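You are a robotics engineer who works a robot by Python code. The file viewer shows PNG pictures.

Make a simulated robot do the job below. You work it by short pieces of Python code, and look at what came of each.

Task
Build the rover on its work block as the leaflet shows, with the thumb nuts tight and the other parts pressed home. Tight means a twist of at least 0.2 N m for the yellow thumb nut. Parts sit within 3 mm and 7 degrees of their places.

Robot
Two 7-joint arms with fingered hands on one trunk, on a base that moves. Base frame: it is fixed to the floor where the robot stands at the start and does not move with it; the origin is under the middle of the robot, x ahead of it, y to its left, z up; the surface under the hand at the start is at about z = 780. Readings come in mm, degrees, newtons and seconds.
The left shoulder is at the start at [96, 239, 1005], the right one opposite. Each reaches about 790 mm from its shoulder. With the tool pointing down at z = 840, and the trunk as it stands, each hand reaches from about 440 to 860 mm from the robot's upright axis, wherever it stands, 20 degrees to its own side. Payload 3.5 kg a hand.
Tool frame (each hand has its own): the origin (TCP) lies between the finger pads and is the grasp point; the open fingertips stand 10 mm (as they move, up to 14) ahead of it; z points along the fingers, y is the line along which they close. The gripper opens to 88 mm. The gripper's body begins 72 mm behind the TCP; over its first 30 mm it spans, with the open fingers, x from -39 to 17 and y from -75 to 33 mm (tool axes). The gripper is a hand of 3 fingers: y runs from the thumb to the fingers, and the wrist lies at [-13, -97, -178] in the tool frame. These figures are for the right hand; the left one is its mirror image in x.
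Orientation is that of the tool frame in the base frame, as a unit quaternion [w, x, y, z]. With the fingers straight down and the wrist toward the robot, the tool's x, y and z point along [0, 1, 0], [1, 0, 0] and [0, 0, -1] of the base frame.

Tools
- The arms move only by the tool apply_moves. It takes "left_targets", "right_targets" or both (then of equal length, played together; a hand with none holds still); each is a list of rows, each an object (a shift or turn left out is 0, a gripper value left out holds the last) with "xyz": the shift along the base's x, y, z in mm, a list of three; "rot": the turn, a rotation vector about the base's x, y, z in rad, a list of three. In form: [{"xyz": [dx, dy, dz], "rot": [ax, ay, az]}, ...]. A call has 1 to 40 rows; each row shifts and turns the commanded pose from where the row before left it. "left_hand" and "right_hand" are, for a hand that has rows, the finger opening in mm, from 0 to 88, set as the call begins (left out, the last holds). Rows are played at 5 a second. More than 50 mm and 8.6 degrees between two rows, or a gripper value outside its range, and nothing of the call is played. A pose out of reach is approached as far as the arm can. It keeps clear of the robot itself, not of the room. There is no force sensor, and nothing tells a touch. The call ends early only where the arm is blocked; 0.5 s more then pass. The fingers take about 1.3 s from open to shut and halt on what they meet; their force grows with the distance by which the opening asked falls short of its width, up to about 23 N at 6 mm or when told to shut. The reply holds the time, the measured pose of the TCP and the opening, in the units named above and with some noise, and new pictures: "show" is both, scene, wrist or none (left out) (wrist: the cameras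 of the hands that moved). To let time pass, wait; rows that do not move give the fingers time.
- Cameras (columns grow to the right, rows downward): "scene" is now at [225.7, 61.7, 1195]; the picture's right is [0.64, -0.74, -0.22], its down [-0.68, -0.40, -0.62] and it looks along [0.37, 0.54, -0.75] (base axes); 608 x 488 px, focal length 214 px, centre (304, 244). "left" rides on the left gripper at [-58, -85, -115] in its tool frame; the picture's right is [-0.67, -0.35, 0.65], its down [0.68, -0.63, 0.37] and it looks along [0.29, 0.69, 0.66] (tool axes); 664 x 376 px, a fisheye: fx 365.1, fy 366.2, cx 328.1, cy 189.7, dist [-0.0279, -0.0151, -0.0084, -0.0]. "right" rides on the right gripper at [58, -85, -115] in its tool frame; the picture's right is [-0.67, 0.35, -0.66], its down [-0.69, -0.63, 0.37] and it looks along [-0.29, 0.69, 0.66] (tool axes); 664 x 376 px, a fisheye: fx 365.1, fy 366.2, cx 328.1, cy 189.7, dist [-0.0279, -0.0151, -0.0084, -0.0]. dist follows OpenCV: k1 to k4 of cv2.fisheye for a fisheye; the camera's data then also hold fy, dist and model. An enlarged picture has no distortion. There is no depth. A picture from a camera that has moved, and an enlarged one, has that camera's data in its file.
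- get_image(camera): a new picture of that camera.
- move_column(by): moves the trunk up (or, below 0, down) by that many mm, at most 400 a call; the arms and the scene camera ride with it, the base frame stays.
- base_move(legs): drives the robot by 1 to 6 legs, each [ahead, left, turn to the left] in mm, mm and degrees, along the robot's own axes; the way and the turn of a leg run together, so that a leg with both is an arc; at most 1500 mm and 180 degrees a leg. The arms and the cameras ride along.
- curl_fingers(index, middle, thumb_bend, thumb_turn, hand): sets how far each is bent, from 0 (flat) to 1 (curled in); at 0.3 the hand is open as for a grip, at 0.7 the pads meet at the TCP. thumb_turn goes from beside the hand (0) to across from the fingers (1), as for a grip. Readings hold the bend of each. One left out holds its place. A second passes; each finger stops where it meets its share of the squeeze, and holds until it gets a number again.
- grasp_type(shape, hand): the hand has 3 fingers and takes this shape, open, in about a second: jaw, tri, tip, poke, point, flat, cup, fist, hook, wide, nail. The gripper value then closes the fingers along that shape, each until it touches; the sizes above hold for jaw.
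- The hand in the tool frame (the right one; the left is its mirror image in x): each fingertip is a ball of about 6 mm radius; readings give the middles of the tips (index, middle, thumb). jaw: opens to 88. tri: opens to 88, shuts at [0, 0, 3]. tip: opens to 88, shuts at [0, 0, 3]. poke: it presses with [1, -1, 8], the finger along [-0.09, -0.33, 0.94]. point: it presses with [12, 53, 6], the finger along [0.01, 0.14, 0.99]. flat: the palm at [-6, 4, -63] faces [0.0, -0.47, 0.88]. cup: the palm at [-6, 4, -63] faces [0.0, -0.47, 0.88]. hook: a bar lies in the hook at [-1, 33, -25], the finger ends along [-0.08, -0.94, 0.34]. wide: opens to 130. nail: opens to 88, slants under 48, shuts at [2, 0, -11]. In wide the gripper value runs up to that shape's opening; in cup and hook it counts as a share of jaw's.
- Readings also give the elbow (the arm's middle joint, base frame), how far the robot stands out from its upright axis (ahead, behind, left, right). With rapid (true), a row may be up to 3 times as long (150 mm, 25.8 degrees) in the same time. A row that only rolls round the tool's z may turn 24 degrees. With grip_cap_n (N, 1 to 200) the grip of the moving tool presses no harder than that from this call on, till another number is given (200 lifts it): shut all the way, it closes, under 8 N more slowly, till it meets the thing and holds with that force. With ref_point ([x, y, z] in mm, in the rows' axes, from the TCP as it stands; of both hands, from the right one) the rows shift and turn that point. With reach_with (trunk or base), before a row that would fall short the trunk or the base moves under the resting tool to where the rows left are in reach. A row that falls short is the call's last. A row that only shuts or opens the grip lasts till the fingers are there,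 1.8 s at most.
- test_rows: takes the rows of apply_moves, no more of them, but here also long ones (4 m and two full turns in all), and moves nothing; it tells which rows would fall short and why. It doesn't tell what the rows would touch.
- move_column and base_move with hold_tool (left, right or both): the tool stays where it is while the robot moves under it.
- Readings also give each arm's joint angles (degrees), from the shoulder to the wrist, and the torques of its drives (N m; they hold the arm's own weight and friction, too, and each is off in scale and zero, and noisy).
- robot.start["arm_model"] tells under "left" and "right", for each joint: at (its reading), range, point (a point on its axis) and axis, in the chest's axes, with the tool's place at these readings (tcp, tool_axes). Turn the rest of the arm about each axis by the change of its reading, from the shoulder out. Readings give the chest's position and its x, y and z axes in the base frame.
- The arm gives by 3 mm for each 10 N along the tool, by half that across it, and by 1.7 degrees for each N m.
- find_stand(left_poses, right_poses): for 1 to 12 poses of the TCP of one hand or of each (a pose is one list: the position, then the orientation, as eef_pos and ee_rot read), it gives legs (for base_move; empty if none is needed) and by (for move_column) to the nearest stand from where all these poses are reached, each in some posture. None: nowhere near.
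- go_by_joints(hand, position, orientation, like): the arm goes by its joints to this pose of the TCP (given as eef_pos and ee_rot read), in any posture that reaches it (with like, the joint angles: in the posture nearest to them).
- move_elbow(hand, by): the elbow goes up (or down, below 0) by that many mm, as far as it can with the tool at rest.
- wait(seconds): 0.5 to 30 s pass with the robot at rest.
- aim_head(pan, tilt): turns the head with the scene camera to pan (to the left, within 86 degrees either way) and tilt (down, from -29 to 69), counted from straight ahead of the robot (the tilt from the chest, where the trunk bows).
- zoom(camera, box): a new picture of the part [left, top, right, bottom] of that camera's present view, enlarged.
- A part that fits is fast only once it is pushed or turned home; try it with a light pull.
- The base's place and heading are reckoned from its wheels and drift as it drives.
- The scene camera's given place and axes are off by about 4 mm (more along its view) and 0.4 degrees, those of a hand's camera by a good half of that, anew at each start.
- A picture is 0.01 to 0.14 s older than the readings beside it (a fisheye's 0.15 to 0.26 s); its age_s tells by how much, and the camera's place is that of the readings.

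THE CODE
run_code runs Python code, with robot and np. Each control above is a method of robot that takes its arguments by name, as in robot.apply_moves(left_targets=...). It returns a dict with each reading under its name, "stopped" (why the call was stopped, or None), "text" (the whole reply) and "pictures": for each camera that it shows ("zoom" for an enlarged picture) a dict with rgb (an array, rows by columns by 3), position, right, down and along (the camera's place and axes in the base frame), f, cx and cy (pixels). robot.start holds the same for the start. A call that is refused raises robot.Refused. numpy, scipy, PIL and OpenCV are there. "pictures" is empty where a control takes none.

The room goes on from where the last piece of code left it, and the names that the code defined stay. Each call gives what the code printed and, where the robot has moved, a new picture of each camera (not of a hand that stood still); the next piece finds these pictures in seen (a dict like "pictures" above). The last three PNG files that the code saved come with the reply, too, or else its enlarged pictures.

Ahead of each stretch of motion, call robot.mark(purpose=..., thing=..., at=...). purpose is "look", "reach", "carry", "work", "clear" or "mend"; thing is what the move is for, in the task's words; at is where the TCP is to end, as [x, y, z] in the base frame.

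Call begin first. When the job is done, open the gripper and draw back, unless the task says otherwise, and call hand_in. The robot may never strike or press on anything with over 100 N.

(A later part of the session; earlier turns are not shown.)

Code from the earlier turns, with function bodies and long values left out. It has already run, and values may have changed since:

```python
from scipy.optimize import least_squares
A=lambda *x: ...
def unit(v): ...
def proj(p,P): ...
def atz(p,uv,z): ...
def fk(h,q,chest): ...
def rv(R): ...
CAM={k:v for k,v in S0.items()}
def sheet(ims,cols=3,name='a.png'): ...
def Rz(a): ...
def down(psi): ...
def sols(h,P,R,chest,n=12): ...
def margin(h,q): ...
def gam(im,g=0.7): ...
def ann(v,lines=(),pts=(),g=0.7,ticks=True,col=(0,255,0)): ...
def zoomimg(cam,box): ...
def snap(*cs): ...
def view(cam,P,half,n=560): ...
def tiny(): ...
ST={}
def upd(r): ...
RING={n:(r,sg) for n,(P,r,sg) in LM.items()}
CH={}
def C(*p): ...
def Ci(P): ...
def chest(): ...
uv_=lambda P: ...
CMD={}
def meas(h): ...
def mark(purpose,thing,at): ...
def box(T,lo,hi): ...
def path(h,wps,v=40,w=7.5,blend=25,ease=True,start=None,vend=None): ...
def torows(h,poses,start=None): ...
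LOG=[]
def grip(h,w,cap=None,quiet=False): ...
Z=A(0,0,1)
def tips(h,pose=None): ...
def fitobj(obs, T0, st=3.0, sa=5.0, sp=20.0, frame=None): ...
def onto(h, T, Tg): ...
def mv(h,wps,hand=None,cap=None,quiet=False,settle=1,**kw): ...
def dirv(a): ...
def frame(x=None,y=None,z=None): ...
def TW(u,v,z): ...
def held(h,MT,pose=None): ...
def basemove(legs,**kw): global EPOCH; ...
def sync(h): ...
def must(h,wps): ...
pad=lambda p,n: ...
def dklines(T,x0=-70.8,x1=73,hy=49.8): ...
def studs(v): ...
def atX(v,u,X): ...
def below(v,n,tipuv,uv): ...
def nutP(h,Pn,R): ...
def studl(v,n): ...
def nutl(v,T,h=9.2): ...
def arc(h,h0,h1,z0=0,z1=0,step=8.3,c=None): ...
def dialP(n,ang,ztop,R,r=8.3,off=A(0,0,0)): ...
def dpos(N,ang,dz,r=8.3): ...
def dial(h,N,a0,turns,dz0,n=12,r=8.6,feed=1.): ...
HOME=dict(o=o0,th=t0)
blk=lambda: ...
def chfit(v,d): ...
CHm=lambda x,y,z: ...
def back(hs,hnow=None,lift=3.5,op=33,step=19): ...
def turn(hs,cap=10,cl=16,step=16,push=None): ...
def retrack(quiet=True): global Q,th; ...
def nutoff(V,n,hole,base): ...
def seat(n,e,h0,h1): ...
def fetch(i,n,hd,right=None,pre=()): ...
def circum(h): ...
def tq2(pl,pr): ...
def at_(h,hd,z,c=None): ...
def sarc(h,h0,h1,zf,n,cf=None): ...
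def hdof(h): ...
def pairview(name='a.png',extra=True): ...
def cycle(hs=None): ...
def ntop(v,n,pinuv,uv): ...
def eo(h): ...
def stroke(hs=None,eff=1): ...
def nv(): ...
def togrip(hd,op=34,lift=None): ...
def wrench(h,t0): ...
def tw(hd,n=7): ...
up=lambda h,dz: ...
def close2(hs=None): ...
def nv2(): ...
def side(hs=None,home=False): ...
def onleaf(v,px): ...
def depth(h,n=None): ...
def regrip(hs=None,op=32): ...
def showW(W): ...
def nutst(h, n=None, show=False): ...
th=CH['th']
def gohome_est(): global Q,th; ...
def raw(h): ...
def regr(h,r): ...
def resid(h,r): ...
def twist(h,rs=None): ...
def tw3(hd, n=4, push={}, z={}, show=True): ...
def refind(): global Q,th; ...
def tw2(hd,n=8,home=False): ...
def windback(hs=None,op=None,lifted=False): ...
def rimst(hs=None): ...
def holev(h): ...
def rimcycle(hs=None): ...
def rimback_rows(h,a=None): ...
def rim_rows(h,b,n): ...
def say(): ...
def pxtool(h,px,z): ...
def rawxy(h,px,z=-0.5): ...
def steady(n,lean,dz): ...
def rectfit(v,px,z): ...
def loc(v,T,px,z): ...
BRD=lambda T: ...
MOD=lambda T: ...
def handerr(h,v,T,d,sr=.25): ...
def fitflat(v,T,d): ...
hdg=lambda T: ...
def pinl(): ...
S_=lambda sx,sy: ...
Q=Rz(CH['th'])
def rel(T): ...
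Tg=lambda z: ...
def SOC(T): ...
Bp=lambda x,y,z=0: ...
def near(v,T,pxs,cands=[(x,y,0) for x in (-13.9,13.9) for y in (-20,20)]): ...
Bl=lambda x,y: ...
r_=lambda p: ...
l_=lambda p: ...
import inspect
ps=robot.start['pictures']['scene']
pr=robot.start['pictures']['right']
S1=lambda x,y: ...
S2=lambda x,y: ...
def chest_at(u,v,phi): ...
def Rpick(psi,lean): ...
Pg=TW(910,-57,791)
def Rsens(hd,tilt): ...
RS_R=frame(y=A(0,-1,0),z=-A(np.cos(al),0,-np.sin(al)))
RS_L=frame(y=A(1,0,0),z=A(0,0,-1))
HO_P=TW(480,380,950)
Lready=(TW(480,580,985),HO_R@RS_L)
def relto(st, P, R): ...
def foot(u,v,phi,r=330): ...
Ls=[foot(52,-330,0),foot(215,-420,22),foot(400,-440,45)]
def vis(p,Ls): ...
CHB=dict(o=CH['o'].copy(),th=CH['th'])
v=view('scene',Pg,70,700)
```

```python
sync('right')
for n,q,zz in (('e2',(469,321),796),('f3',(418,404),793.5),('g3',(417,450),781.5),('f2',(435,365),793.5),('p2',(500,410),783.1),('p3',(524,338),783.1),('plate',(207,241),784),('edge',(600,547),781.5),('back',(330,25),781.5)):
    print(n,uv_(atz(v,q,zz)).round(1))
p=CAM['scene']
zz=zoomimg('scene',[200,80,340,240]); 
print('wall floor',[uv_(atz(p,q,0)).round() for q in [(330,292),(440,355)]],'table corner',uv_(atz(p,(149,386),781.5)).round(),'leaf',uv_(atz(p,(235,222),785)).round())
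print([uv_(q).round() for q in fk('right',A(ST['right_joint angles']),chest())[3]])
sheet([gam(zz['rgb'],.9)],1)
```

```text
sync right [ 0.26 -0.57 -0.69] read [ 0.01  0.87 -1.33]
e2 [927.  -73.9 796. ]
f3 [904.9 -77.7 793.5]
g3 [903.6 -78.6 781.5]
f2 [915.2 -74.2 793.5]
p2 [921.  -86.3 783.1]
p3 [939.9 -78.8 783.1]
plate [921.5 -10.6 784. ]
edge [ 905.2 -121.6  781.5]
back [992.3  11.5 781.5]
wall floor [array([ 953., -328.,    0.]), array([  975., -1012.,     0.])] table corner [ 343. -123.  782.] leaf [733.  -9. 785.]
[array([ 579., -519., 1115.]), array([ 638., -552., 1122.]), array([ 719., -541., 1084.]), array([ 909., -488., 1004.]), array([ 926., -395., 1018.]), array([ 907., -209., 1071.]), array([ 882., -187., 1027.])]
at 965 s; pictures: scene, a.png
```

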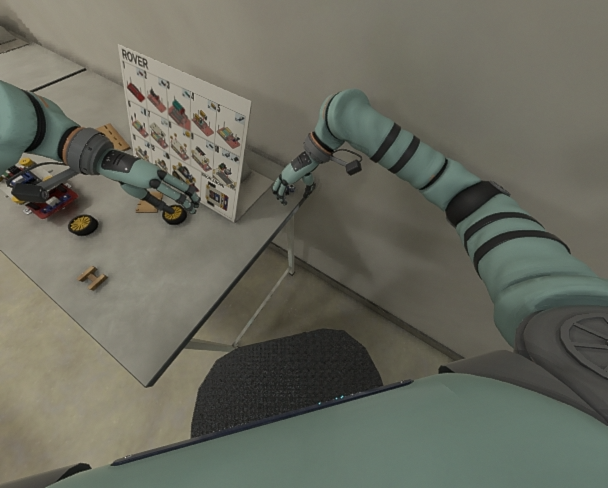

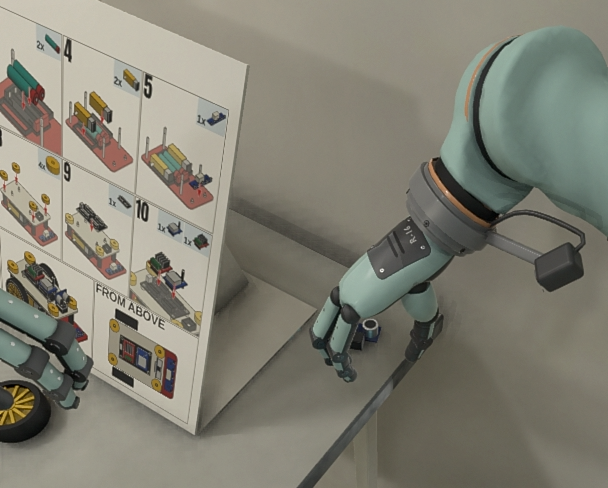

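```python
def Tsens(u,v,hz):  # sensor lying eyes up; origin on the PCB's back, between the eyes; hz: table heading of its top
    zs=dirv(hz+20); return (np.stack([Z,np.cross(zs,Z),zs],1),TW(u,v,781.5))
def usmodel(T):
    R,t=T; Ls=box(T,(0,-22.5,-10),(1.6,22.5,10))+box(T,(0,-9,-21),(12,9,-10))
    for y in (-13,13):
        for x,r in ((14,8),(14,6),(1.6,8)): Ls.append([t+R@A(x,y+r*np.cos(a),r*np.sin(a)) for a in np.linspace(0,6.284,25)])
    return Ls
TS=Tsens(921.9,-61.9,23)
Rg=Rpick(113,18); Pg=TS[1]+A(0,0,8)-Rg@A(-1,0,3)
pre=Pg-Rg[:,2]*42
print('wrist',uv_(Pg+Rg@A(-13,-97,-178)).round(),uv_(pre+Rg@A(-13,-97,-178)).round())
must('right',[(pre,Rg),(Pg,Rg)])
r=robot.test_rows(right_targets=torows('right',[(pre,Rg)])); print(r['text'][:600]); print(r.keys())
mark('reach','ultrasonic sensor',Pg)
mv('right',[(pre,Rg)],hand=60,v=30,w=6,settle=2)
print([uv_(q).round() for q in fk('right',A(ST['right_joint angles']),chest())[3]])
snap()
v1=view('scene',TS[1]+A(0,0,15),55,800); v2=view('right',TS[1]+A(0,0,10),50,800)
sheet([ann(v1,usmodel(TS)),ann(v2,usmodel(TS))],2)
```

```text
wrist [ 919. -169.  965.] [ 907. -174. 1005.]
every row is in reach
right fingertips at the last pose, as now bent (base frame): [[855.0, 263.0, 827.0], [866.0, 274.0, 832.0], [896.0, 228.0, 830.0]]
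dict_keys(['stopped', 'text', 'every row is in reach', 'right fingertips at the last pose, as now bent (base frame)', 'pictures'])
right t 968.3 at [876.3 246.8 831.3] err [-0.31 -0.21 -0.69] rot [-0.03  0.32 -0.12] w 57.8 q [ 58  34 -40  84  76 -71 -10] elb [ 983. -133.  967.] trunk -199.0
[array([ 579., -519., 1115.]), array([ 637., -552., 1121.]), array([ 711., -533., 1073.]), array([ 882., -460.,  968.]), array([ 906., -367.,  970.]), array([ 906., -177., 1007.]), array([ 906., -141.,  966.])]
at 968 s; pictures: scene, right, a.png
```

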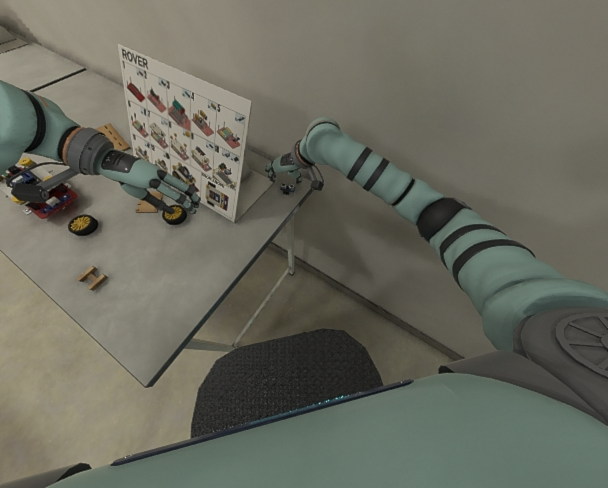

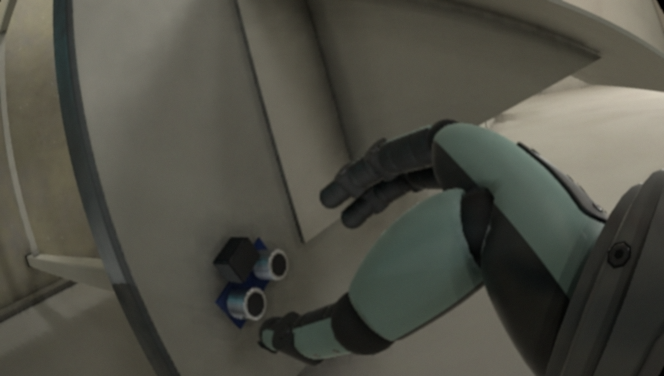

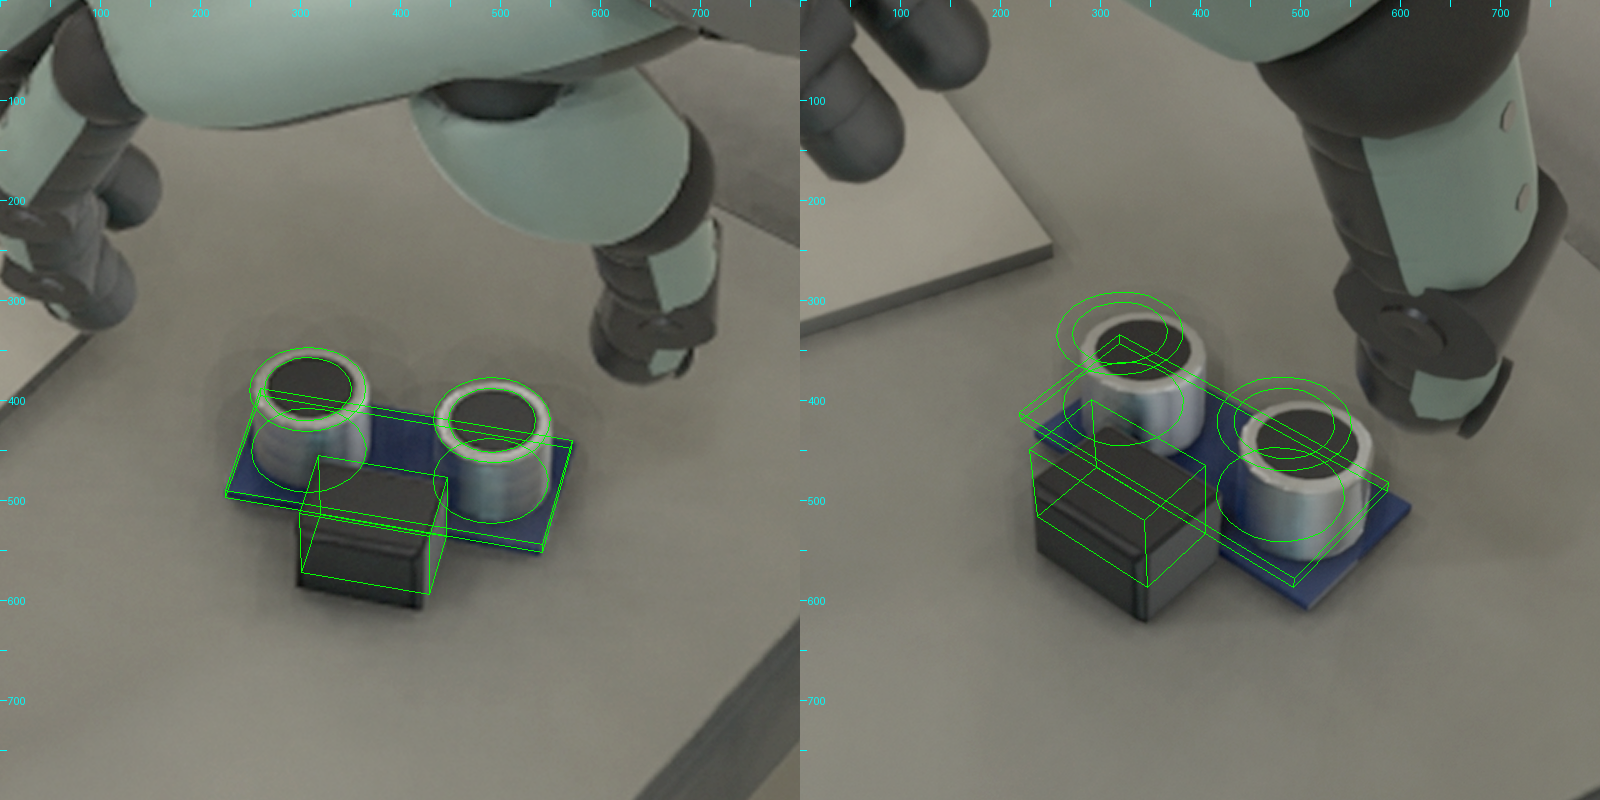

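```python
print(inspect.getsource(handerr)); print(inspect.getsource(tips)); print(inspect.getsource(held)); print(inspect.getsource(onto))
o1=dict(e1=(310,389),e2=(493,422),pr=(543,548),pf=(573,443),pl=(227,493),f3=(421,557),g3=(421,610),f4=(297,536),g4=(297,585),f1=(320,463),f2=(443,485))
o2=dict(e1=(342,349),e2=(506,443),pr=(509,600),pf=(610,505),f3=(345,556),g3=(345,622),f4=(236,484),g4=(237,548),f1=(304,424),f2=(418,493))
def um(d):
    he,ey,pw,ph,fw,f0,fl,ft=d
    return dict(e1=(he,-ey,0),e2=(he,ey,0),pr=(1.6,pw,-ph),pf=(1.6,pw,ph),pl=(1.6,-pw,-ph),f3=(ft,fw,-fl),g3=(0,fw,-fl),f4=(ft,-fw,-fl),g4=(0,-fw,-fl),f1=(ft,-fw,-f0),f2=(ft,fw,-f0))
def res(x):
    R,t=Tsens(*x[:3]); t=t+A(0,0,x[3]); M=um(x[7:]); r=[]
    for v,o,d in ((v1,o1,np.zeros(3)),(v2,o2,x[4:7])):
        r+=[proj(v,t+R@A(M[n])-d)-A(o[n]) for n in o]
    return np.r_[np.concatenate(r)/2,x[3]/1.5,x[4:7]/4]
s=least_squares(res,[921.9,-61.9,23,0,0,0,0,14,13,22.5,10,9,10,22,12]); print(s.x.round(2),np.abs(s.fun).max())
sd=np.sqrt(np.diag(np.linalg.inv(s.jac.T@s.jac))); print(sd.round(2))
print('hand off (uv)',uv_(s.x[4:7]))
sheet([ann(v1,tips('right') if True else []),ann(v2,tips('right'))],2)
```

```text
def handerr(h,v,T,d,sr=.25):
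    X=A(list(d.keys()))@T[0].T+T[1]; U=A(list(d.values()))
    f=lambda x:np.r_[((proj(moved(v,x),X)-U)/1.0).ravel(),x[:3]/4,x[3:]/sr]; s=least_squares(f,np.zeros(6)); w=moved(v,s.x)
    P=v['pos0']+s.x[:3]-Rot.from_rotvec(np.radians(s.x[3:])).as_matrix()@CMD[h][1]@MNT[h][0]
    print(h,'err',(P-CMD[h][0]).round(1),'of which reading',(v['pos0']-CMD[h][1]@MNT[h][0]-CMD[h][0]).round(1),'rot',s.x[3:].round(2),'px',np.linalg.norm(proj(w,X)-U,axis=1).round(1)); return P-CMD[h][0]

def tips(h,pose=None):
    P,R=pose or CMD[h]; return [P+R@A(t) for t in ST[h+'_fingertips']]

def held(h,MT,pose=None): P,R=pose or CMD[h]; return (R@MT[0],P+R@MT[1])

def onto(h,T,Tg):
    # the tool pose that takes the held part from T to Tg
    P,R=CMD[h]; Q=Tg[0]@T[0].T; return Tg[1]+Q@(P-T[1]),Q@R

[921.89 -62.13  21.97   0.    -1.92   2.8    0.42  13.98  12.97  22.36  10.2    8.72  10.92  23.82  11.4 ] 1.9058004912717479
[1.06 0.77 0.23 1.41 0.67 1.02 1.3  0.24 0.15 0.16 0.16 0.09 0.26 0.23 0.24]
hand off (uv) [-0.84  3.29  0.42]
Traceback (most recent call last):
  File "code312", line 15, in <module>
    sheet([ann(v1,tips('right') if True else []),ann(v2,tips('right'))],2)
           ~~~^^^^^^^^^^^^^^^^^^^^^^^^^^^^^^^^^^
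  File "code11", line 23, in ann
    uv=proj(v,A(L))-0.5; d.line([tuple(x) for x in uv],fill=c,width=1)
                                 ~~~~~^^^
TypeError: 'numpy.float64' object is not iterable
at 968 s; pictures: none, as the robot has not moved
```

```python
TS=Tsens(*s.x[:3]); hoff=s.x[4:7].copy(); UD=s.x[7:].copy()
def usmodel(T):
    R,t=T; Ls=box(T,(0,-22.4,-10.1),(1.6,22.4,10.1))+box(T,(0,-8.7,-23.8),(11.4,8.7,-10.9))
    for y in (-13,13):
        for x,r in ((14,8),(14,6),(1.6,8)): Ls.append([t+R@A(x,y+r*np.cos(a),r*np.sin(a)) for a in np.linspace(0,6.284,25)])
    return Ls
def bl(v,Ps,r=6): return [[P+r*(np.cos(a)*v['right']+np.sin(a)*v['down']) for a in np.linspace(0,6.284,25)] for P in Ps]
v2=view('right',TS[1]+A(0,0,25),65,800)
sheet([ann(v1,bl(v1,tips('right'))+[(l,(255,0,0)) for l in bl(v1,A(tips('right'))+hoff)]),ann(v2,bl(v2,tips('right',meas('right'))))],2)
```

```text
at 968 s; pictures: a.png
```

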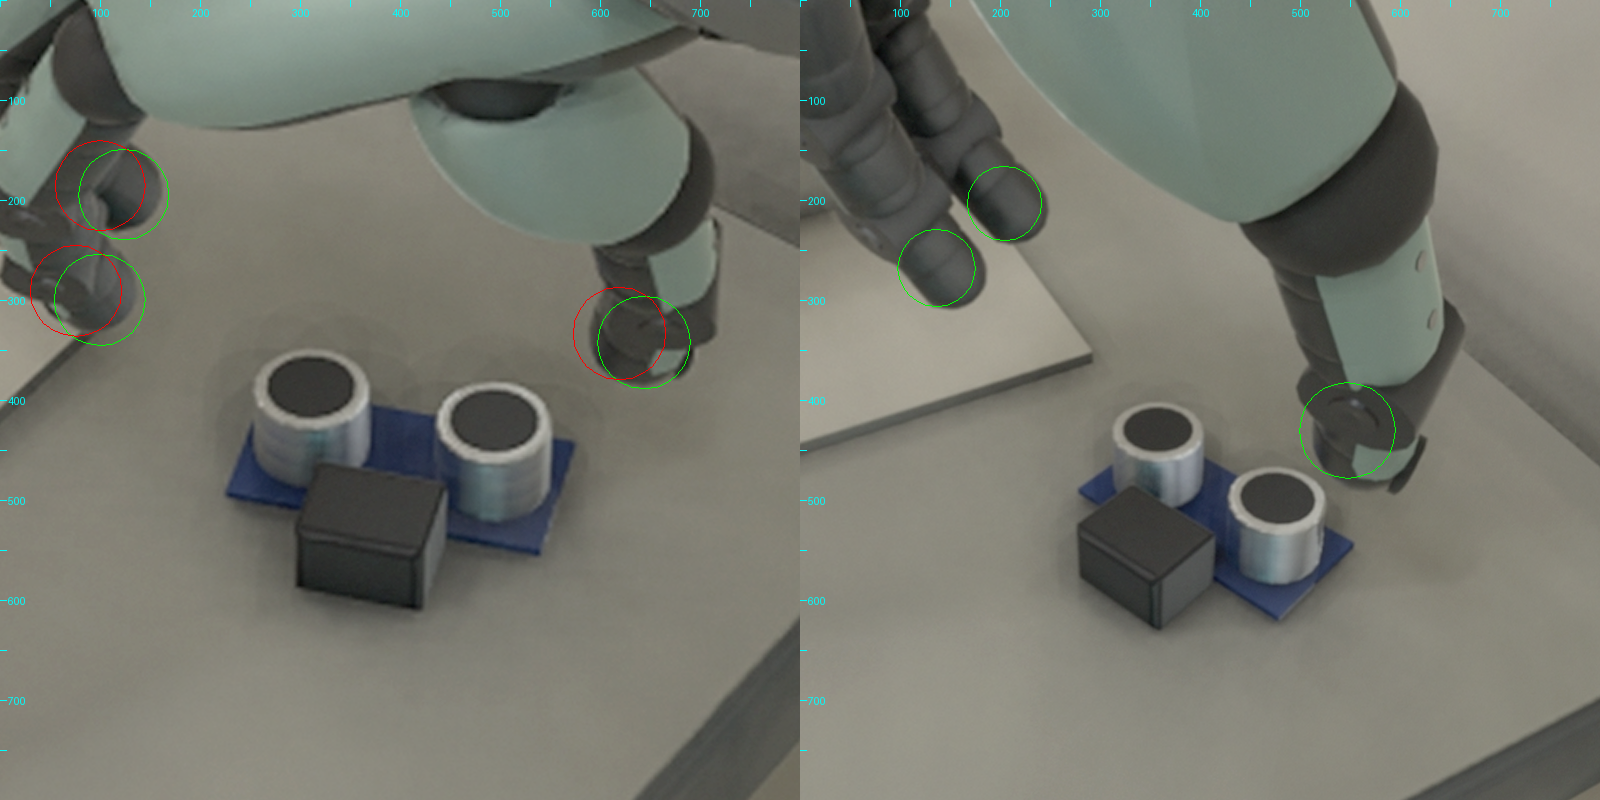

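```python
Pg=TS[1]+A(0,0,7.8)-Rg@A(-1,0,3)-0.45*hoff
mark('reach','ultrasonic sensor',Pg)
mv('right',[(Pg,Rg)],v=16,vend=4,settle=2)
snap()
v1=view('scene',TS[1]+A(0,0,8),48,800); v2=view('right',TS[1]+A(0,0,8),48,800)
print('tips in sensor frame',((A(tips('right',meas('right')))-TS[1])@TS[0]).round(1))
sheet([ann(v1,bl(v1,tips('right'))),ann(v2,bl(v2,tips('right',meas('right')))+usmodel(TS))],2)
```

```text
right t 969.9 at [886.2 253.9 791.2] err [-0.83 -0.49 -0.46] rot [-0.03  0.32 -0.12] w 57.9 q [ 57  31 -40  77  74 -65 -17] elb [ 970. -131.  957.] trunk -199.0
tips in sensor frame [[  5.7 -34.6  -7.2]
 [  9.8 -35.4   6.9]
 [  8.1  37.1  -1.8]]
at 970 s; pictures: scene, right, a.png
```

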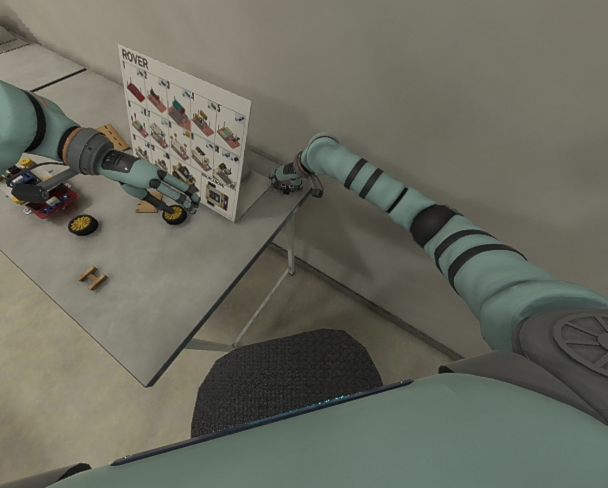

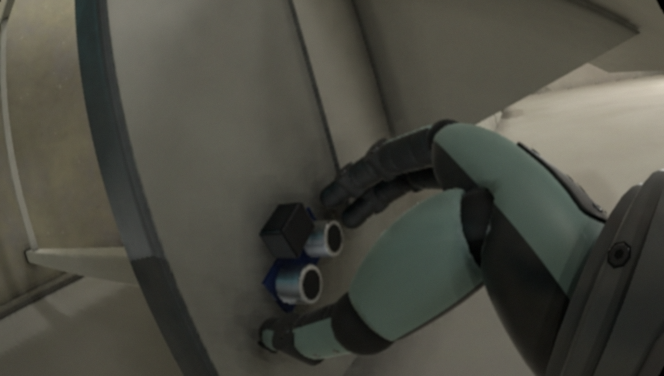

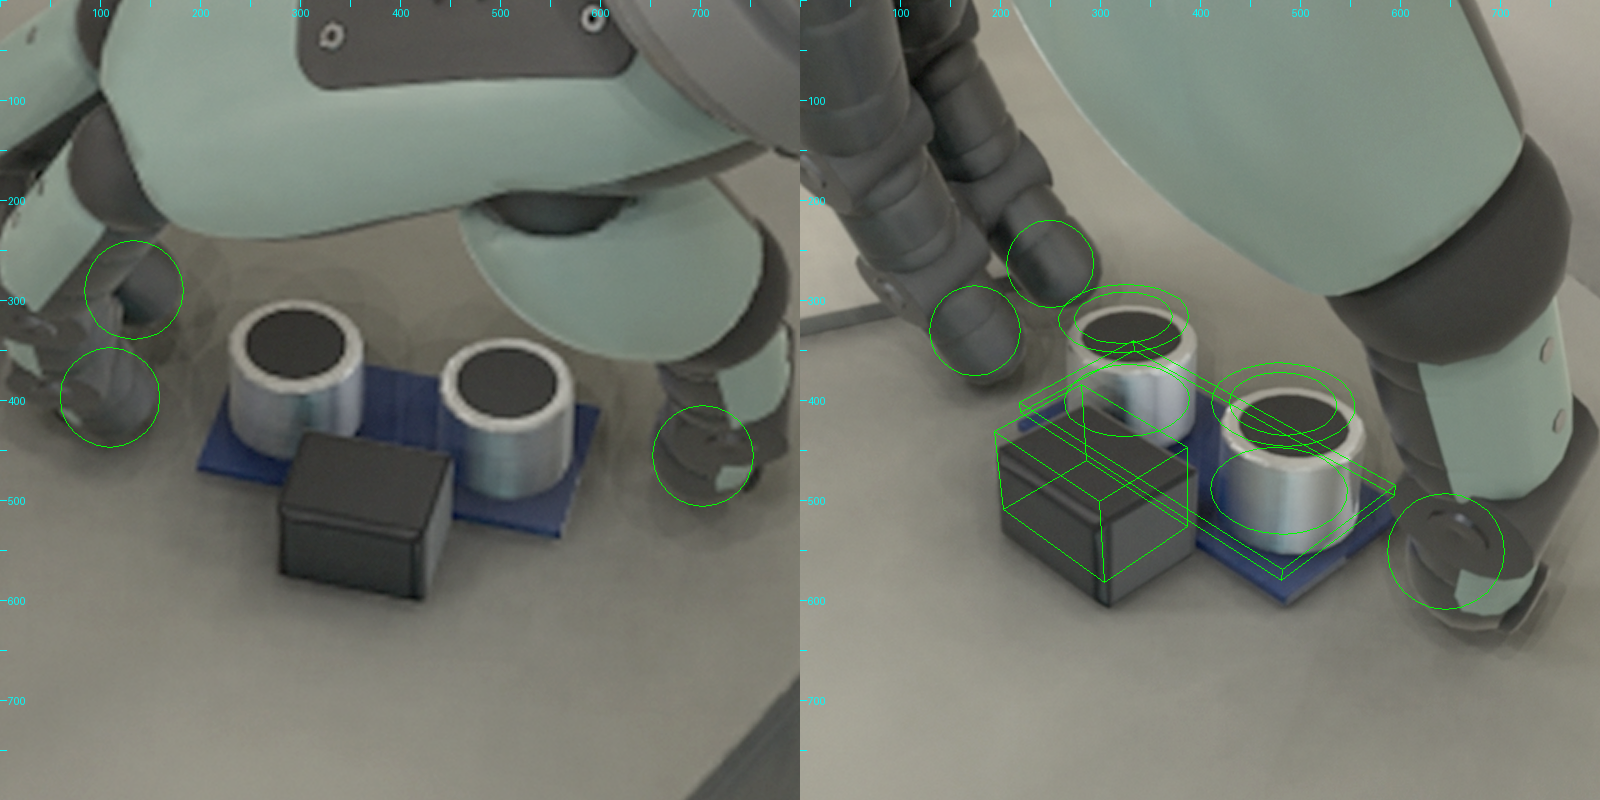

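```python
grip('right',25,cap=11)
mv('right',[CMD['right']],settle=1,quiet=True)
print(ST['right_gripper_width'],ST['right_fingertips'])
mark('carry','ultrasonic sensor',HO_P)
w0=ST['right_gripper_width']
if 34<w0<46:
    mv('right',[(Pg-Rg[:,2]*28,Rg)],v=12,settle=2)
snap()
Pc=CMD['right'][0]
v1=view('scene',Pc,48,800); v2=view('right',Pc,48,800)
print(ST['right_gripper_width'],ST['right_fingertips'])
TSh=(TS[0],TS[1]+Pc-Pg)
sheet([ann(v1,usmodel(TSh)),ann(v2)],2)
```

```text
right t 971.2 at [886.1 254.1 791.7] err [-0.93 -0.29  0.04] rot [ 0.08  0.36 -0.1 ] w 37.3 q [ 57  31 -40  77  74 -65 -17] elb [ 970. -131.  957.] trunk -199.0
36.3 [[5.6, 25.0, 3.6], [-8.9, 23.5, 2.6], [-1.0, -22.4, 1.7]]
right t 972.9 at [881.  249.  818.6] err [0.29 0.52 0.31] rot [-0.03  0.32 -0.12] w 36.1 q [ 58  33 -40  82  75 -69 -12] elb [ 982. -132.  963.] trunk -199.0
36.1 [[4.7, 24.2, 2.6], [-9.0, 22.6, 3.2], [0.3, -23.9, 1.4]]
at 973 s; pictures: scene, right, a.png
```

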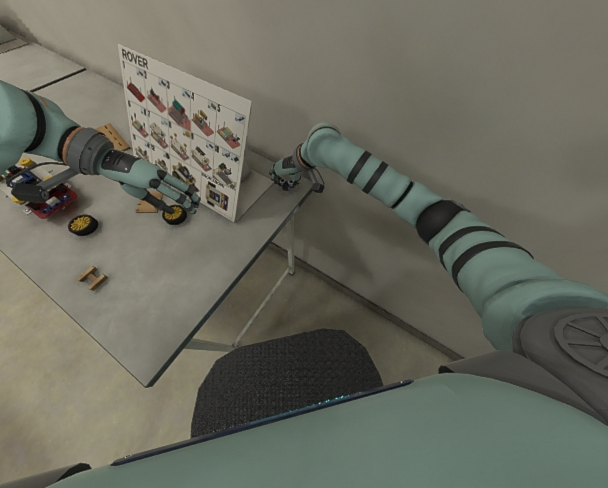

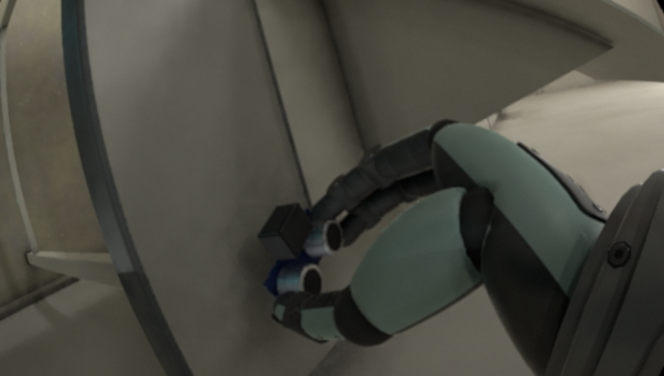

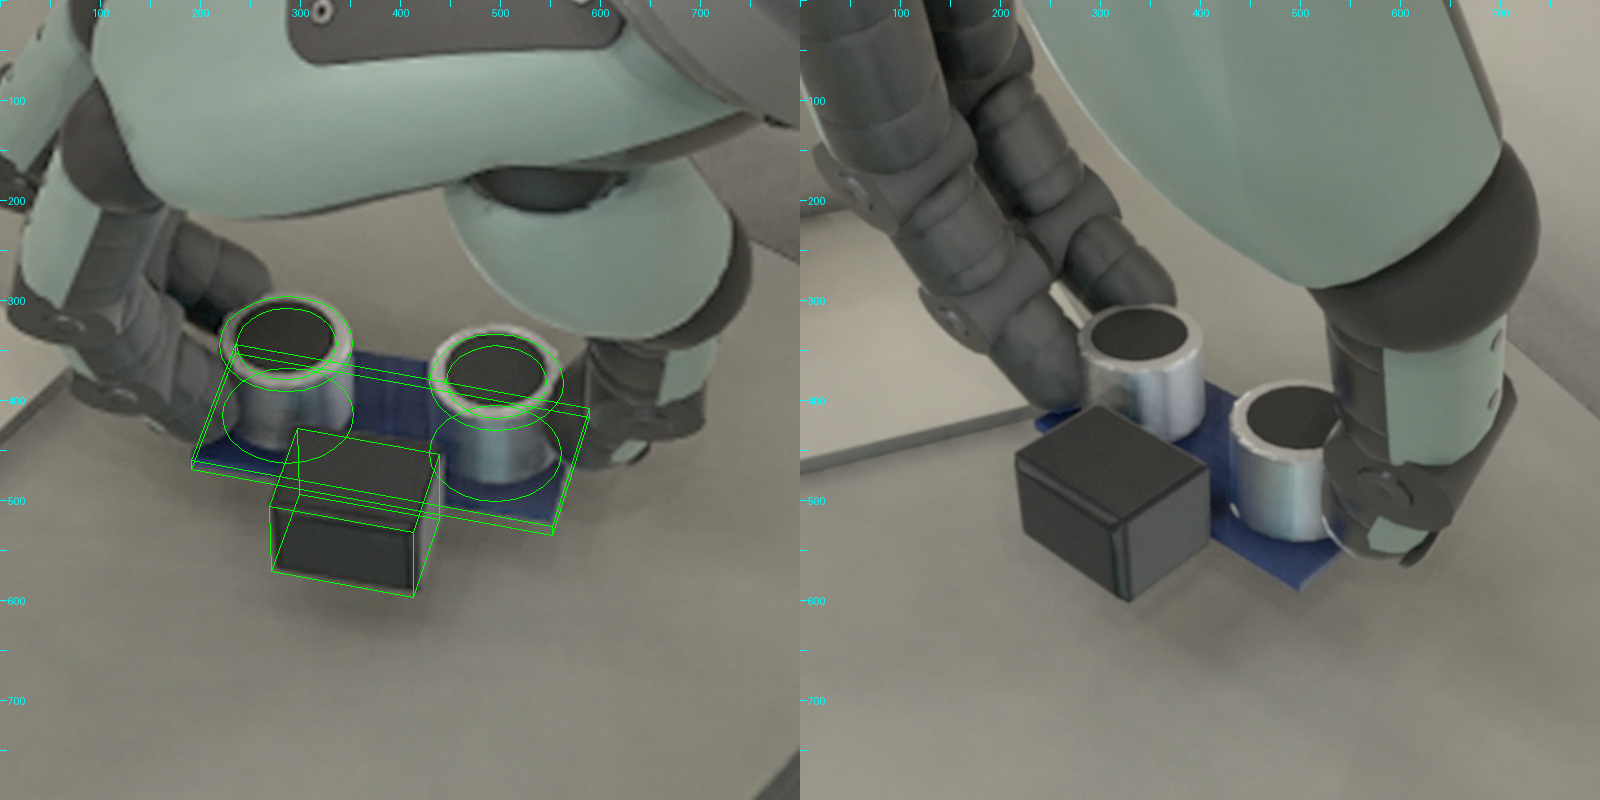

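```python
ch=chest(); x0,y0,h0=ST['robot x, y, heading']
Xc,Yc=Q[:,0],Q[:,1]
def Rwheel(a,r,e,sg=1):
    e=np.radians(e); return frame(y=sg*np.cross(a,r),z=-(np.cos(e)*r+np.sin(e)*a))
W1=A(345,465,795); W2=A(562,350,795)
print(uv_(C(0,0,0)))
def relw(st,P,R): w=P+R@A(0,-97,-178); return (Rz(-st[2])@(uv_(w)-A(st[0],st[1],0))).round()
def bm(h,P,R,c):
    S=[(int(margin(h,q)),q.round().astype(int).tolist()) for q,pts in sols(h,P,R,c,8)]
    return max(S) if S else None
for st in ((60,445,0),(80,500,0),(70,520,-15),(60,580,-25)):
    c=chest_at(*st); print('stand',st)
    print('  ins',bm('left',C(58,0,58),down(th),c))
    for e in (35,45):
        Rr=Rwheel(-Yc,Z,e); Rl=Rwheel(Yc,Z,e)
        print('  e',e,'R near',relw(st,C(-28,-82,11),Rr),bm('right',C(-28,-82,11),Rr,c),'L far',relw(st,C(-28,82,11),Rl),bm('left',C(-28,82,11),Rl,c))
    print('  pick R',bm('right',W2,Rwheel(Z,dirv(20-125),35),c),'L',bm('left',W1,Rwheel(Z,dirv(20-170),45),c))
tiny()
```

```text
[490.87 496.37 811.02]
stand (60, 445, 0)
  ins (37, [82, 46, -75, 107, 105, -55, -3])
  e 35 R near [246. -16. 968.] (3, [146, -11, -138, 124, 161, 65, -69]) L far [616. 175. 968.] (38, [77, 27, -67, 40, -90, 108, 88])
  e 45 R near [222. -16. 948.] (17, [92, 21, -107, 127, 29, -87, 72]) L far [640. 174. 948.] None
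  pick R (46, [17, 23, 9, 94, 54, -51, 60]) L (3, [10, -20, -39, 102, 2, -69, -40])
stand (80, 500, 0)
  ins (39, [75, 34, -65, 105, 97, -68, 9])
  e 35 R near [226. -71. 968.] (9, [129, 7, -136, 135, 19, -76, 125]) L far [596. 120. 968.] (9, [102, -13, 136, 47, -30, -129, -48])
  e 45 R near [202. -71. 948.] (8, [6, 10, -49, 136, 22, -83, -29]) L far [620. 119. 948.] (17, [87, 13, -107, 19, -51, 114, 79])
  pick R (51, [13, 50, -8, 92, 60, -29, 70]) L (25, [58, 2, -76, 96, 21, -85, 32])
stand (70, 520, -15)
  ins (3, [110, 52, -114, 116, -104, 20, -169])
  e 35 R near [252. -27. 968.] (17, [74, 29, -89, 127, 36, -66, 31]) L far [560. 253. 968.] (58, [56, 40, -40, 69, -106, 103, 111])
  e 45 R near [229. -33. 948.] (16, [114, 13, -124, 127, 14, -73, 92]) L far [583. 259. 948.] (34, [55, 28, -22, 57, -130, 127, 99])
  pick R (52, [35, 29, -8, 73, 70, -42, 47]) L (3, [59, 14, -75, 103, 147, 95, 169])
stand (60, 580, -25)
  ins (27, [79, 58, -76, 116, 85, -52, 29])
  e 35 R near [287. -33. 968.] (22, [118, 19, -125, 122, -2, -41, 87]) L far [542. 296. 968.] (35, [91, 56, -112, 75, -27, 63, 100])
  e 45 R near [265. -43. 948.] (19, [113, 18, -125, 124, -1, -56, 84]) L far [563. 306. 948.] (52, [51, 38, -28, 63, -112, 112, 112])
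  pick R (37, [55, 19, -2, 40, 84, -47, 17]) L (33, [50, 10, -62, 97, 18, -96, 37])
at 973 s; pictures: a.png
```

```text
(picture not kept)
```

```python
def bm(h,P,R,c,n=22,br=None):
    S=[(int(margin(h,q)),q.round().astype(int).tolist(),int(pts[3][2])) for q,pts in sols(h,P,R,c,n) if pts[3][2]>880 and (br is None or br*q[5]>0)]
    return max(S) if S else None
for st in ((45,520,-15),(45,540,-22),(40,500,-25)):
    c=chest_at(*st); print('stand',st)
    print('  ins',bm('left',C(58,0,58),down(th),c,br=-1))
    Rr=Rwheel(-Yc,Z,32); Rl=Rwheel(Yc,Z,42)
    print('  R near',relw(st,C(-28,-82,11),Rr),bm('right',C(-28,-82,11),Rr,c),'\n  L far',relw(st,C(-28,82,11),Rl),bm('left',C(-28,82,11),Rl,c,br=-1),bm('left',C(-28,82,11),Rl,c,br=1))
    print('  pick R',bm('right',W2,Rwheel(Z,dirv(20-130),32),c))
    for hd in (-140,-150): print('  pick L',hd,relw(st,W1,Rwheel(Z,dirv(20+hd),42)),Ci(W1+Rwheel(Z,dirv(20+hd),42)@A(-58,-85,-115)).round(),bm('left',W1,Rwheel(Z,dirv(20+hd),42),c,br=-1))
tiny()
```

```text
stand (45, 520, -15)
  ins (34, [45, 25, -26, 110, 93, -108, 16], 905)
  R near [283. -18. 973.] (3, [124, 13, -127, 120, 161, 45, -102], 1227) 
  L far [600. 264. 954.] None (47, [76, 41, -79, 50, -66, 97, 98], 1046)
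  pick R (67, [49, 47, -50, 69, 51, -12, 88], 966)
  pick L -140 [ 320. -133.  914.] [ 194. -156.   18.] (25, [77, 2, -87, 82, 53, -123, 90], 990)
  pick L -150 [ 313. -106.  914.] [ 167. -156.   18.] (29, [72, 7, -84, 89, 41, -114, 77], 972)
stand (45, 540, -22)
  ins (29, [40, 24, -19, 114, 92, -114, 21], 887)
  R near [291.  -2. 973.] (27, [116, 17, -120, 117, 8, -37, 80], 1196) 
  L far [571. 317. 954.] (29, [50, 28, -9, 60, 134, -132, 13], 933) (58, [71, 52, -75, 61, -64, 89, 105], 1048)
  pick R (38, [67, 42, -77, 55, 15, 2, 134], 1007)
  pick L -140 [ 341. -112.  914.] [ 194. -156.   18.] (22, [54, 0, -63, 84, 24, -125, 69], 902)
  pick L -150 [331. -85. 914.] [ 167. -156.   18.] (26, [49, 3, -61, 91, 16, -114, 53], 885)
stand (40, 500, -25)
  ins (13, [120, 64, -134, 122, 79, -7, 22], 1254)
  R near [278.  51. 973.] (34, [94, 16, -98, 110, 41, -44, 31], 1086) 
  L far [541. 384. 954.] (23, [43, 36, -6, 65, 141, -135, 14], 930) (39, [44, 42, -16, 65, -123, 124, 100], 948)
  pick R (52, [68, 34, -75, 55, 32, -3, 116], 997)
  pick L -140 [334. -56. 914.] [ 194. -156.   18.] (19, [115, 3, -127, 96, 84, -96, 122], 1163)
  pick L -150 [323. -29. 914.] [ 167. -156.   18.] (40, [91, 19, -106, 103, 63, -117, 108], 1073)
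at 973 s; pictures: a.png
```

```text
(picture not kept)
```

```python
def RB(a,l,z):
    x,y,hh=ST['robot x, y, heading']; return A(x,y,0)+Rz(hh)@A(a,l,z)
def leg(s0,s1):
    d=s1[2]-s0[2]; k=np.sinc(d/360); c=Rz(-(s0[2]+d/2))@A(s1[0]-s0[0],s1[1]-s0[1],0)/k; return [round(float(c[0])),round(float(c[1])),round(float(d),1)]
Pc=CMD['right'][0]; car=RB(480,-85,905); print(uv_(Pc),uv_(car))
wps=[(Pc+A(0,0,40)+TW(-25,-10,0),Rg),(car,Rg)]
must('right',wps); mark('carry','ultrasonic sensor',car)
mv('right',wps,v=32,settle=0)
print(ST['right_gripper_width'])
x,y,hh=ST['robot x, y, heading']; s0=(*uv_(A(x,y,0))[:2],hh-20)
legs=[leg(s0,(50,-330,0)),leg((50,-330,0),(45,530,-20))]; print(legs)
if ST['right_gripper_width']>33:
    mark('carry','ultrasonic sensor',TW(470,290,905))
    basemove(legs); print(LOG[-1].get('stopped'))
    upd(robot.wait(seconds=0.5))
snap()
Pc=CMD['right'][0]
v1=view('scene',C(15,0,0),115,800); v2=view('right',Pc,48,800)
sheet([ann(v1,pts=[C(*S_(a,b)) for a in (-1,1) for b in (-1,1)]),ann(v2)],2)
```

```text
[912.58 -67.72 818.29] [ 818.57 -164.1   905.  ]
right t 975.0 at [823.8 125.4 904.1] err [-1.53 -0.36 -0.9 ] rot [ 0.13  0.24 -0.07] w 34.1 q [ 54  47 -39 122  79 -87  21] elb [1033. -190.  987.] trunk -199.0
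34.1
[[-305, 242, -44.1], [-155, 850, -20.0]]
[-138.6, 525.3, 0.1] [ 49.42 541.02   0.  ]
left t 981.7 at [288.6 665.2 985.2] err [-0.11  2.38  0.2 ] rot [ 0.34 -0.18  0.32] w 38.6 q [ 68  69 -50 104 161 -82 -46] elb [ 134.  999. 1101.] trunk -199.0
right t 981.7 at [342.8 443.2 903.3] err [ 1.25  2.06 -1.7 ] rot [-0.01  0.34  0.11] w 34.6 q [ 54  48 -39 122  80 -88  22] elb [155. 120. 988.] trunk -199.0
None
at 982 s; pictures: scene, right, left, a.png
```

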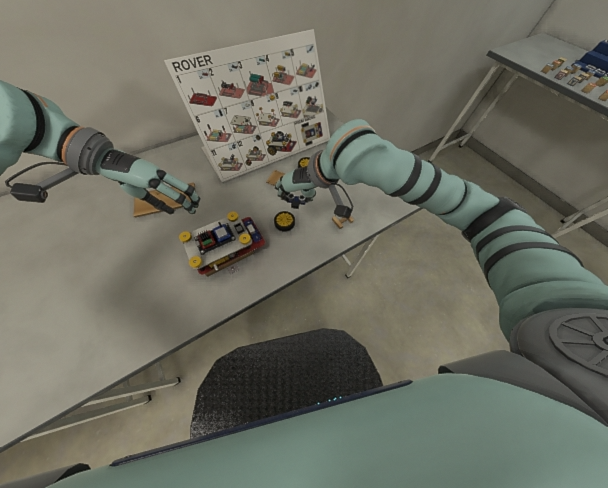

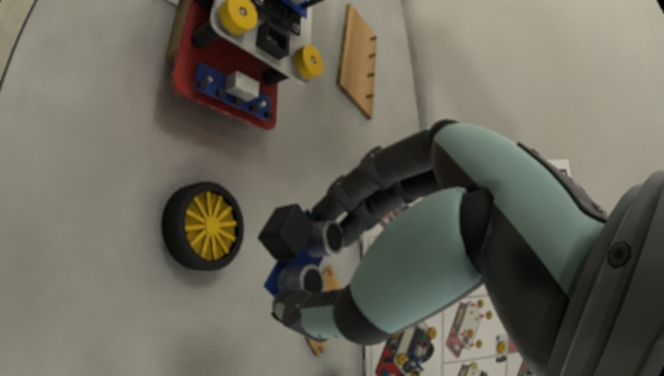

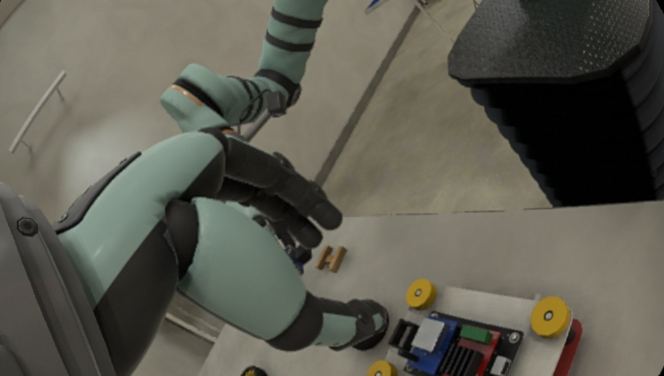

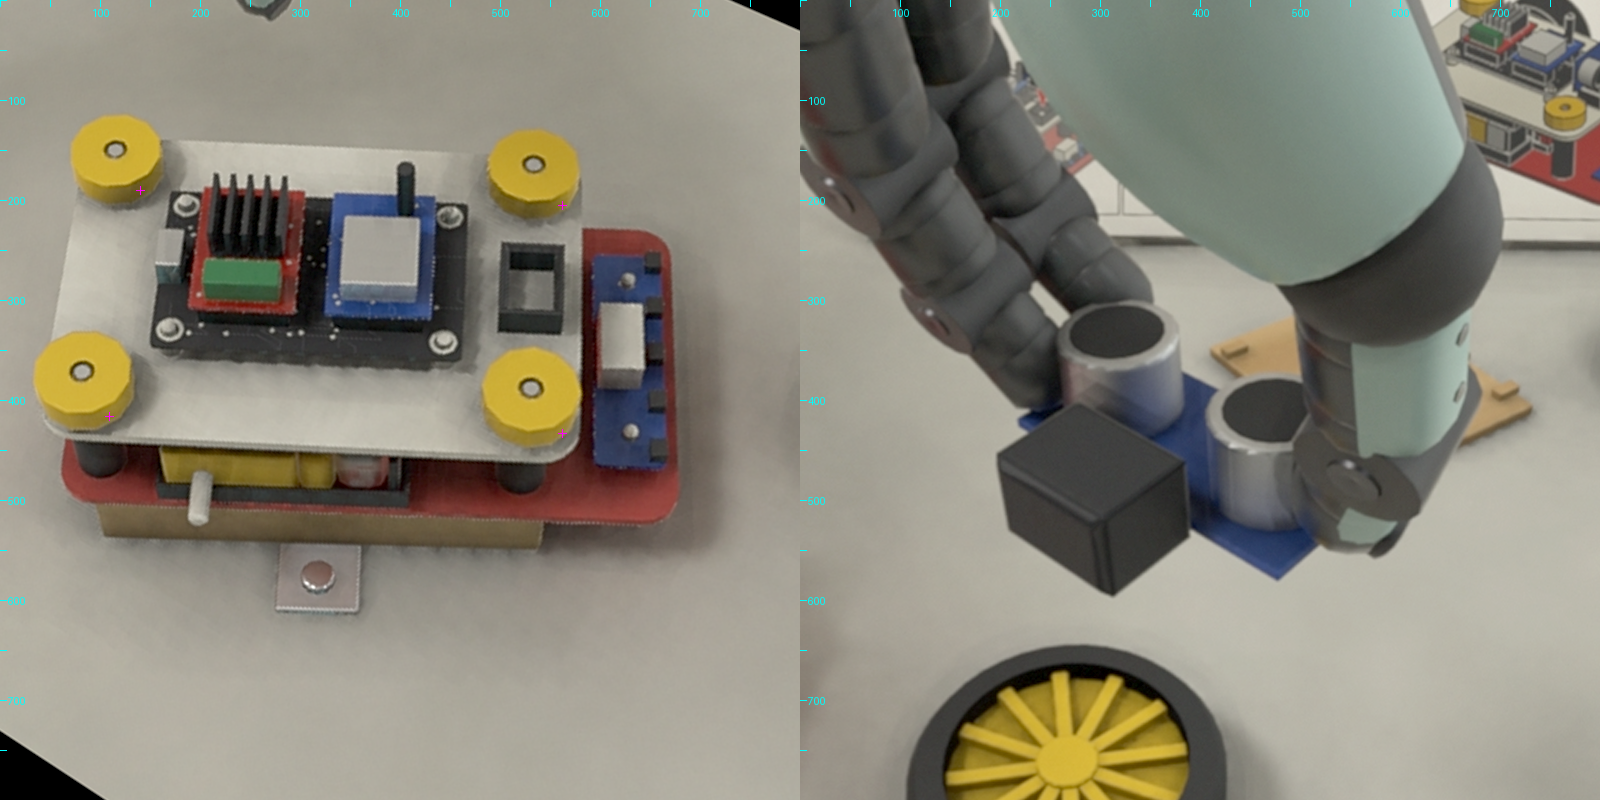

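```python
chfit(v1,{S_(-1,1):(116,150),S_(1,1):(534,164),S_(-1,-1):(82,371),S_(1,-1):(531,388)})
Q=Rz(CH['th']); th=CH['th']; w=retrack()
Qd=Rz(CH['th']-CHB['th']); DR=lambda P,Qd=Qd,o=CH['o'].copy():Qd@(A(P)-CHB['o'])+o
print('drift',CH['o']-CHB['o'],CH['th']-CHB['th'])
HOME['o']=DR(HOME['o']); HOME['th']=HOME['th']+CH['th']-CHB['th']; QH=Rz(HOME['th']); W1=DR(W1); W2=DR(W2)
w=retrack(); sync('left'); sync('right')
ch=chest(); x0,y0,h0=ST['robot x, y, heading']
UM=um(UD)
def U_(d): return {tuple(UM[k]):p for k,p in d.items()}
P,R=CMD['right']; Rs=R@RS_R.T
v3=view('scene',P,48,800)
T0=(Rs,P-Rs@A(10.5,0,0))
T=fitobj([(v2,U_(dict(e1=(316,330),f1=(280,403),f2=(384,463),f3=(299,520),f4=(197,456),g3=(312,597),g4=(207,527),pr=(477,574))))],T0,st=8,sa=8,sp=3)
print('in hand',(R.T@(T[1]-P)).round(1),np.degrees(rv(T0[0].T@T[0])).round(1))
sheet([ann(v3,usmodel(T)+bl(v3,tips('right'))),ann(v2,usmodel(T))],2)
```

```text
chassis vs home [-11.02  20.11  -0.  ] -0.91 px [0.5 1.2 1.2 0.7]
  vs home [-10.8  20.3] -0.83 59
drift [10.49 12.58 -0.  ] -0.0214560113256681
  vs home [-2.7  6. ] -0.77 60
sync left [0.04 2.66 0.08] read [-0.65 -0.07  0.02]
sync right [ 0.26  2.46 -1.24] read [1.3  0.51 0.44]
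fit px [array([2. , 2.3, 1.8, 2.4, 1.5, 2.8, 2.6, 2.8])] sd [0.53 0.34 0.46 0.52 0.56 0.4 ]
in hand [ 0.5  0.4 11. ] [-0.2  4.8 -0.7]
at 982 s; pictures: scene, a.png
```

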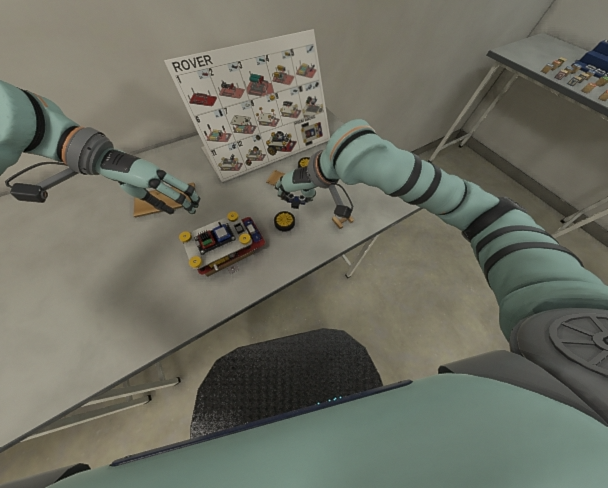

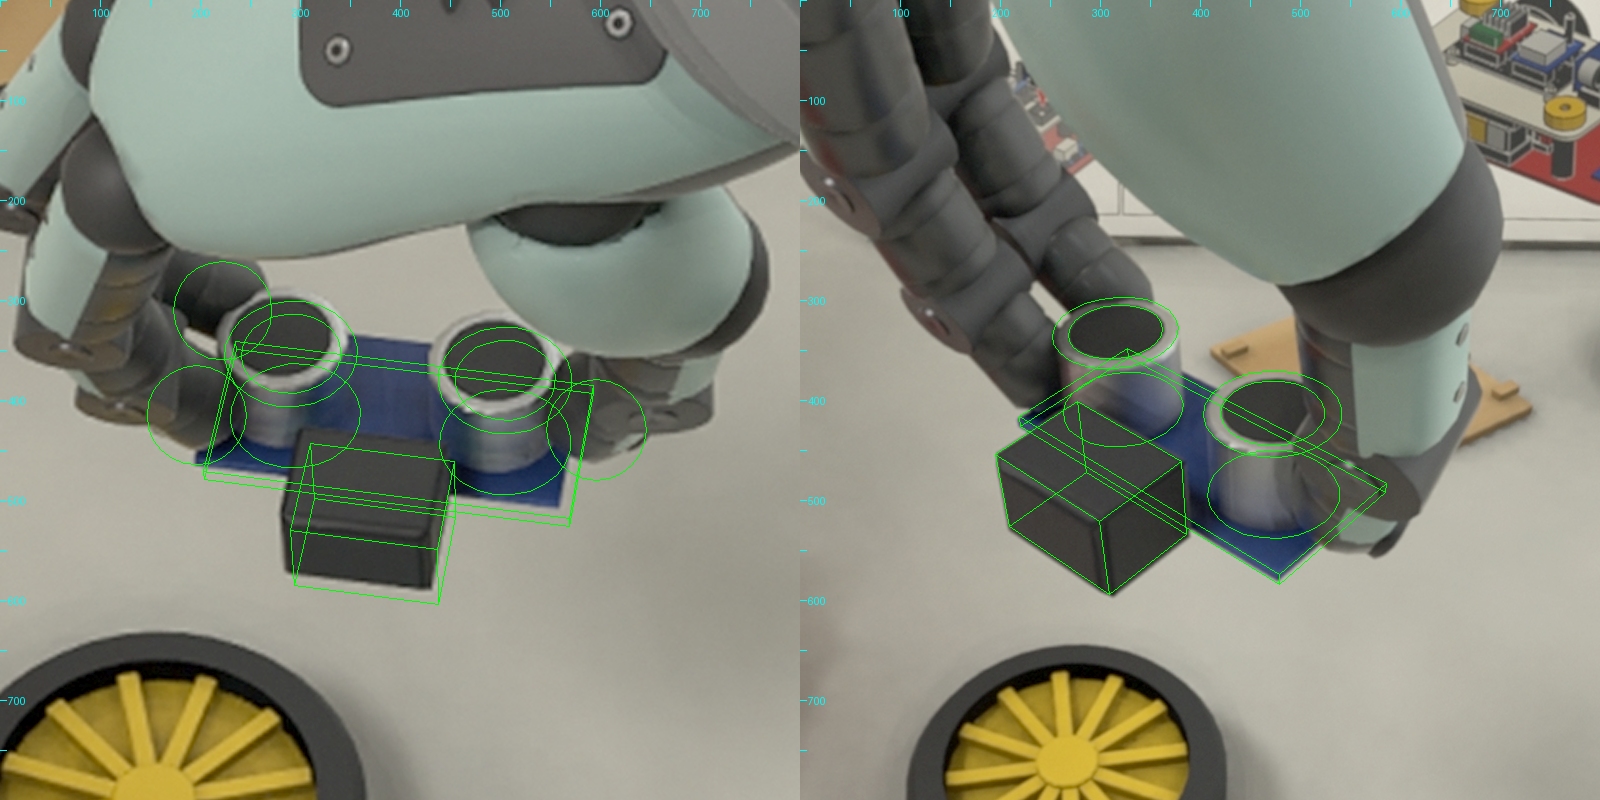

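```python
P,R=CMD['right']; MTR=(R.T@T[0],R.T@(T[1]-P))
HOT=(Rsens(-130,20),RB(430,-60,950))
Rr=HOT[0]@MTR[0].T; Pr=HOT[1]-Rr@MTR[1]
def Lgrip(T,up_=0): return (T[1]+T[0]@A(7,-2,3+up_),T[0]@RS_L)
pl=path('left',[Lgrip(HOT,42)],v=26,w=5); pr_=path('right',[(Pr,Rr)],v=30,w=7)
n=max(len(pl),len(pr_)); pl=[CMD['left']]*0+pl
print(len(pl),len(pr_),tq2(pl,pr_))
for a,b in zip(pad(pl,n),pad(pr_,n)): print(np.linalg.norm(a[0]-b[0]).round(),end=' ')
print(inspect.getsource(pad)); tiny()
```

```text
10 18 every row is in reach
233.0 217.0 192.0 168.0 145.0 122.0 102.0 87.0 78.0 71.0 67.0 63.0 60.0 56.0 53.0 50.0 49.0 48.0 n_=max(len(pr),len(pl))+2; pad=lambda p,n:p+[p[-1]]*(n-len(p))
at 982 s; pictures: scene, a.png
```

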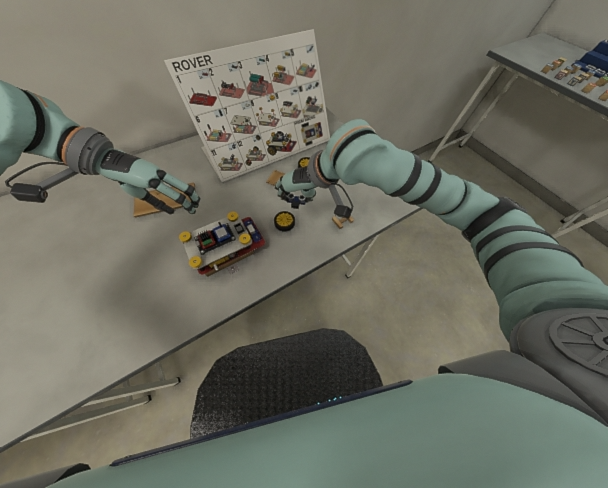

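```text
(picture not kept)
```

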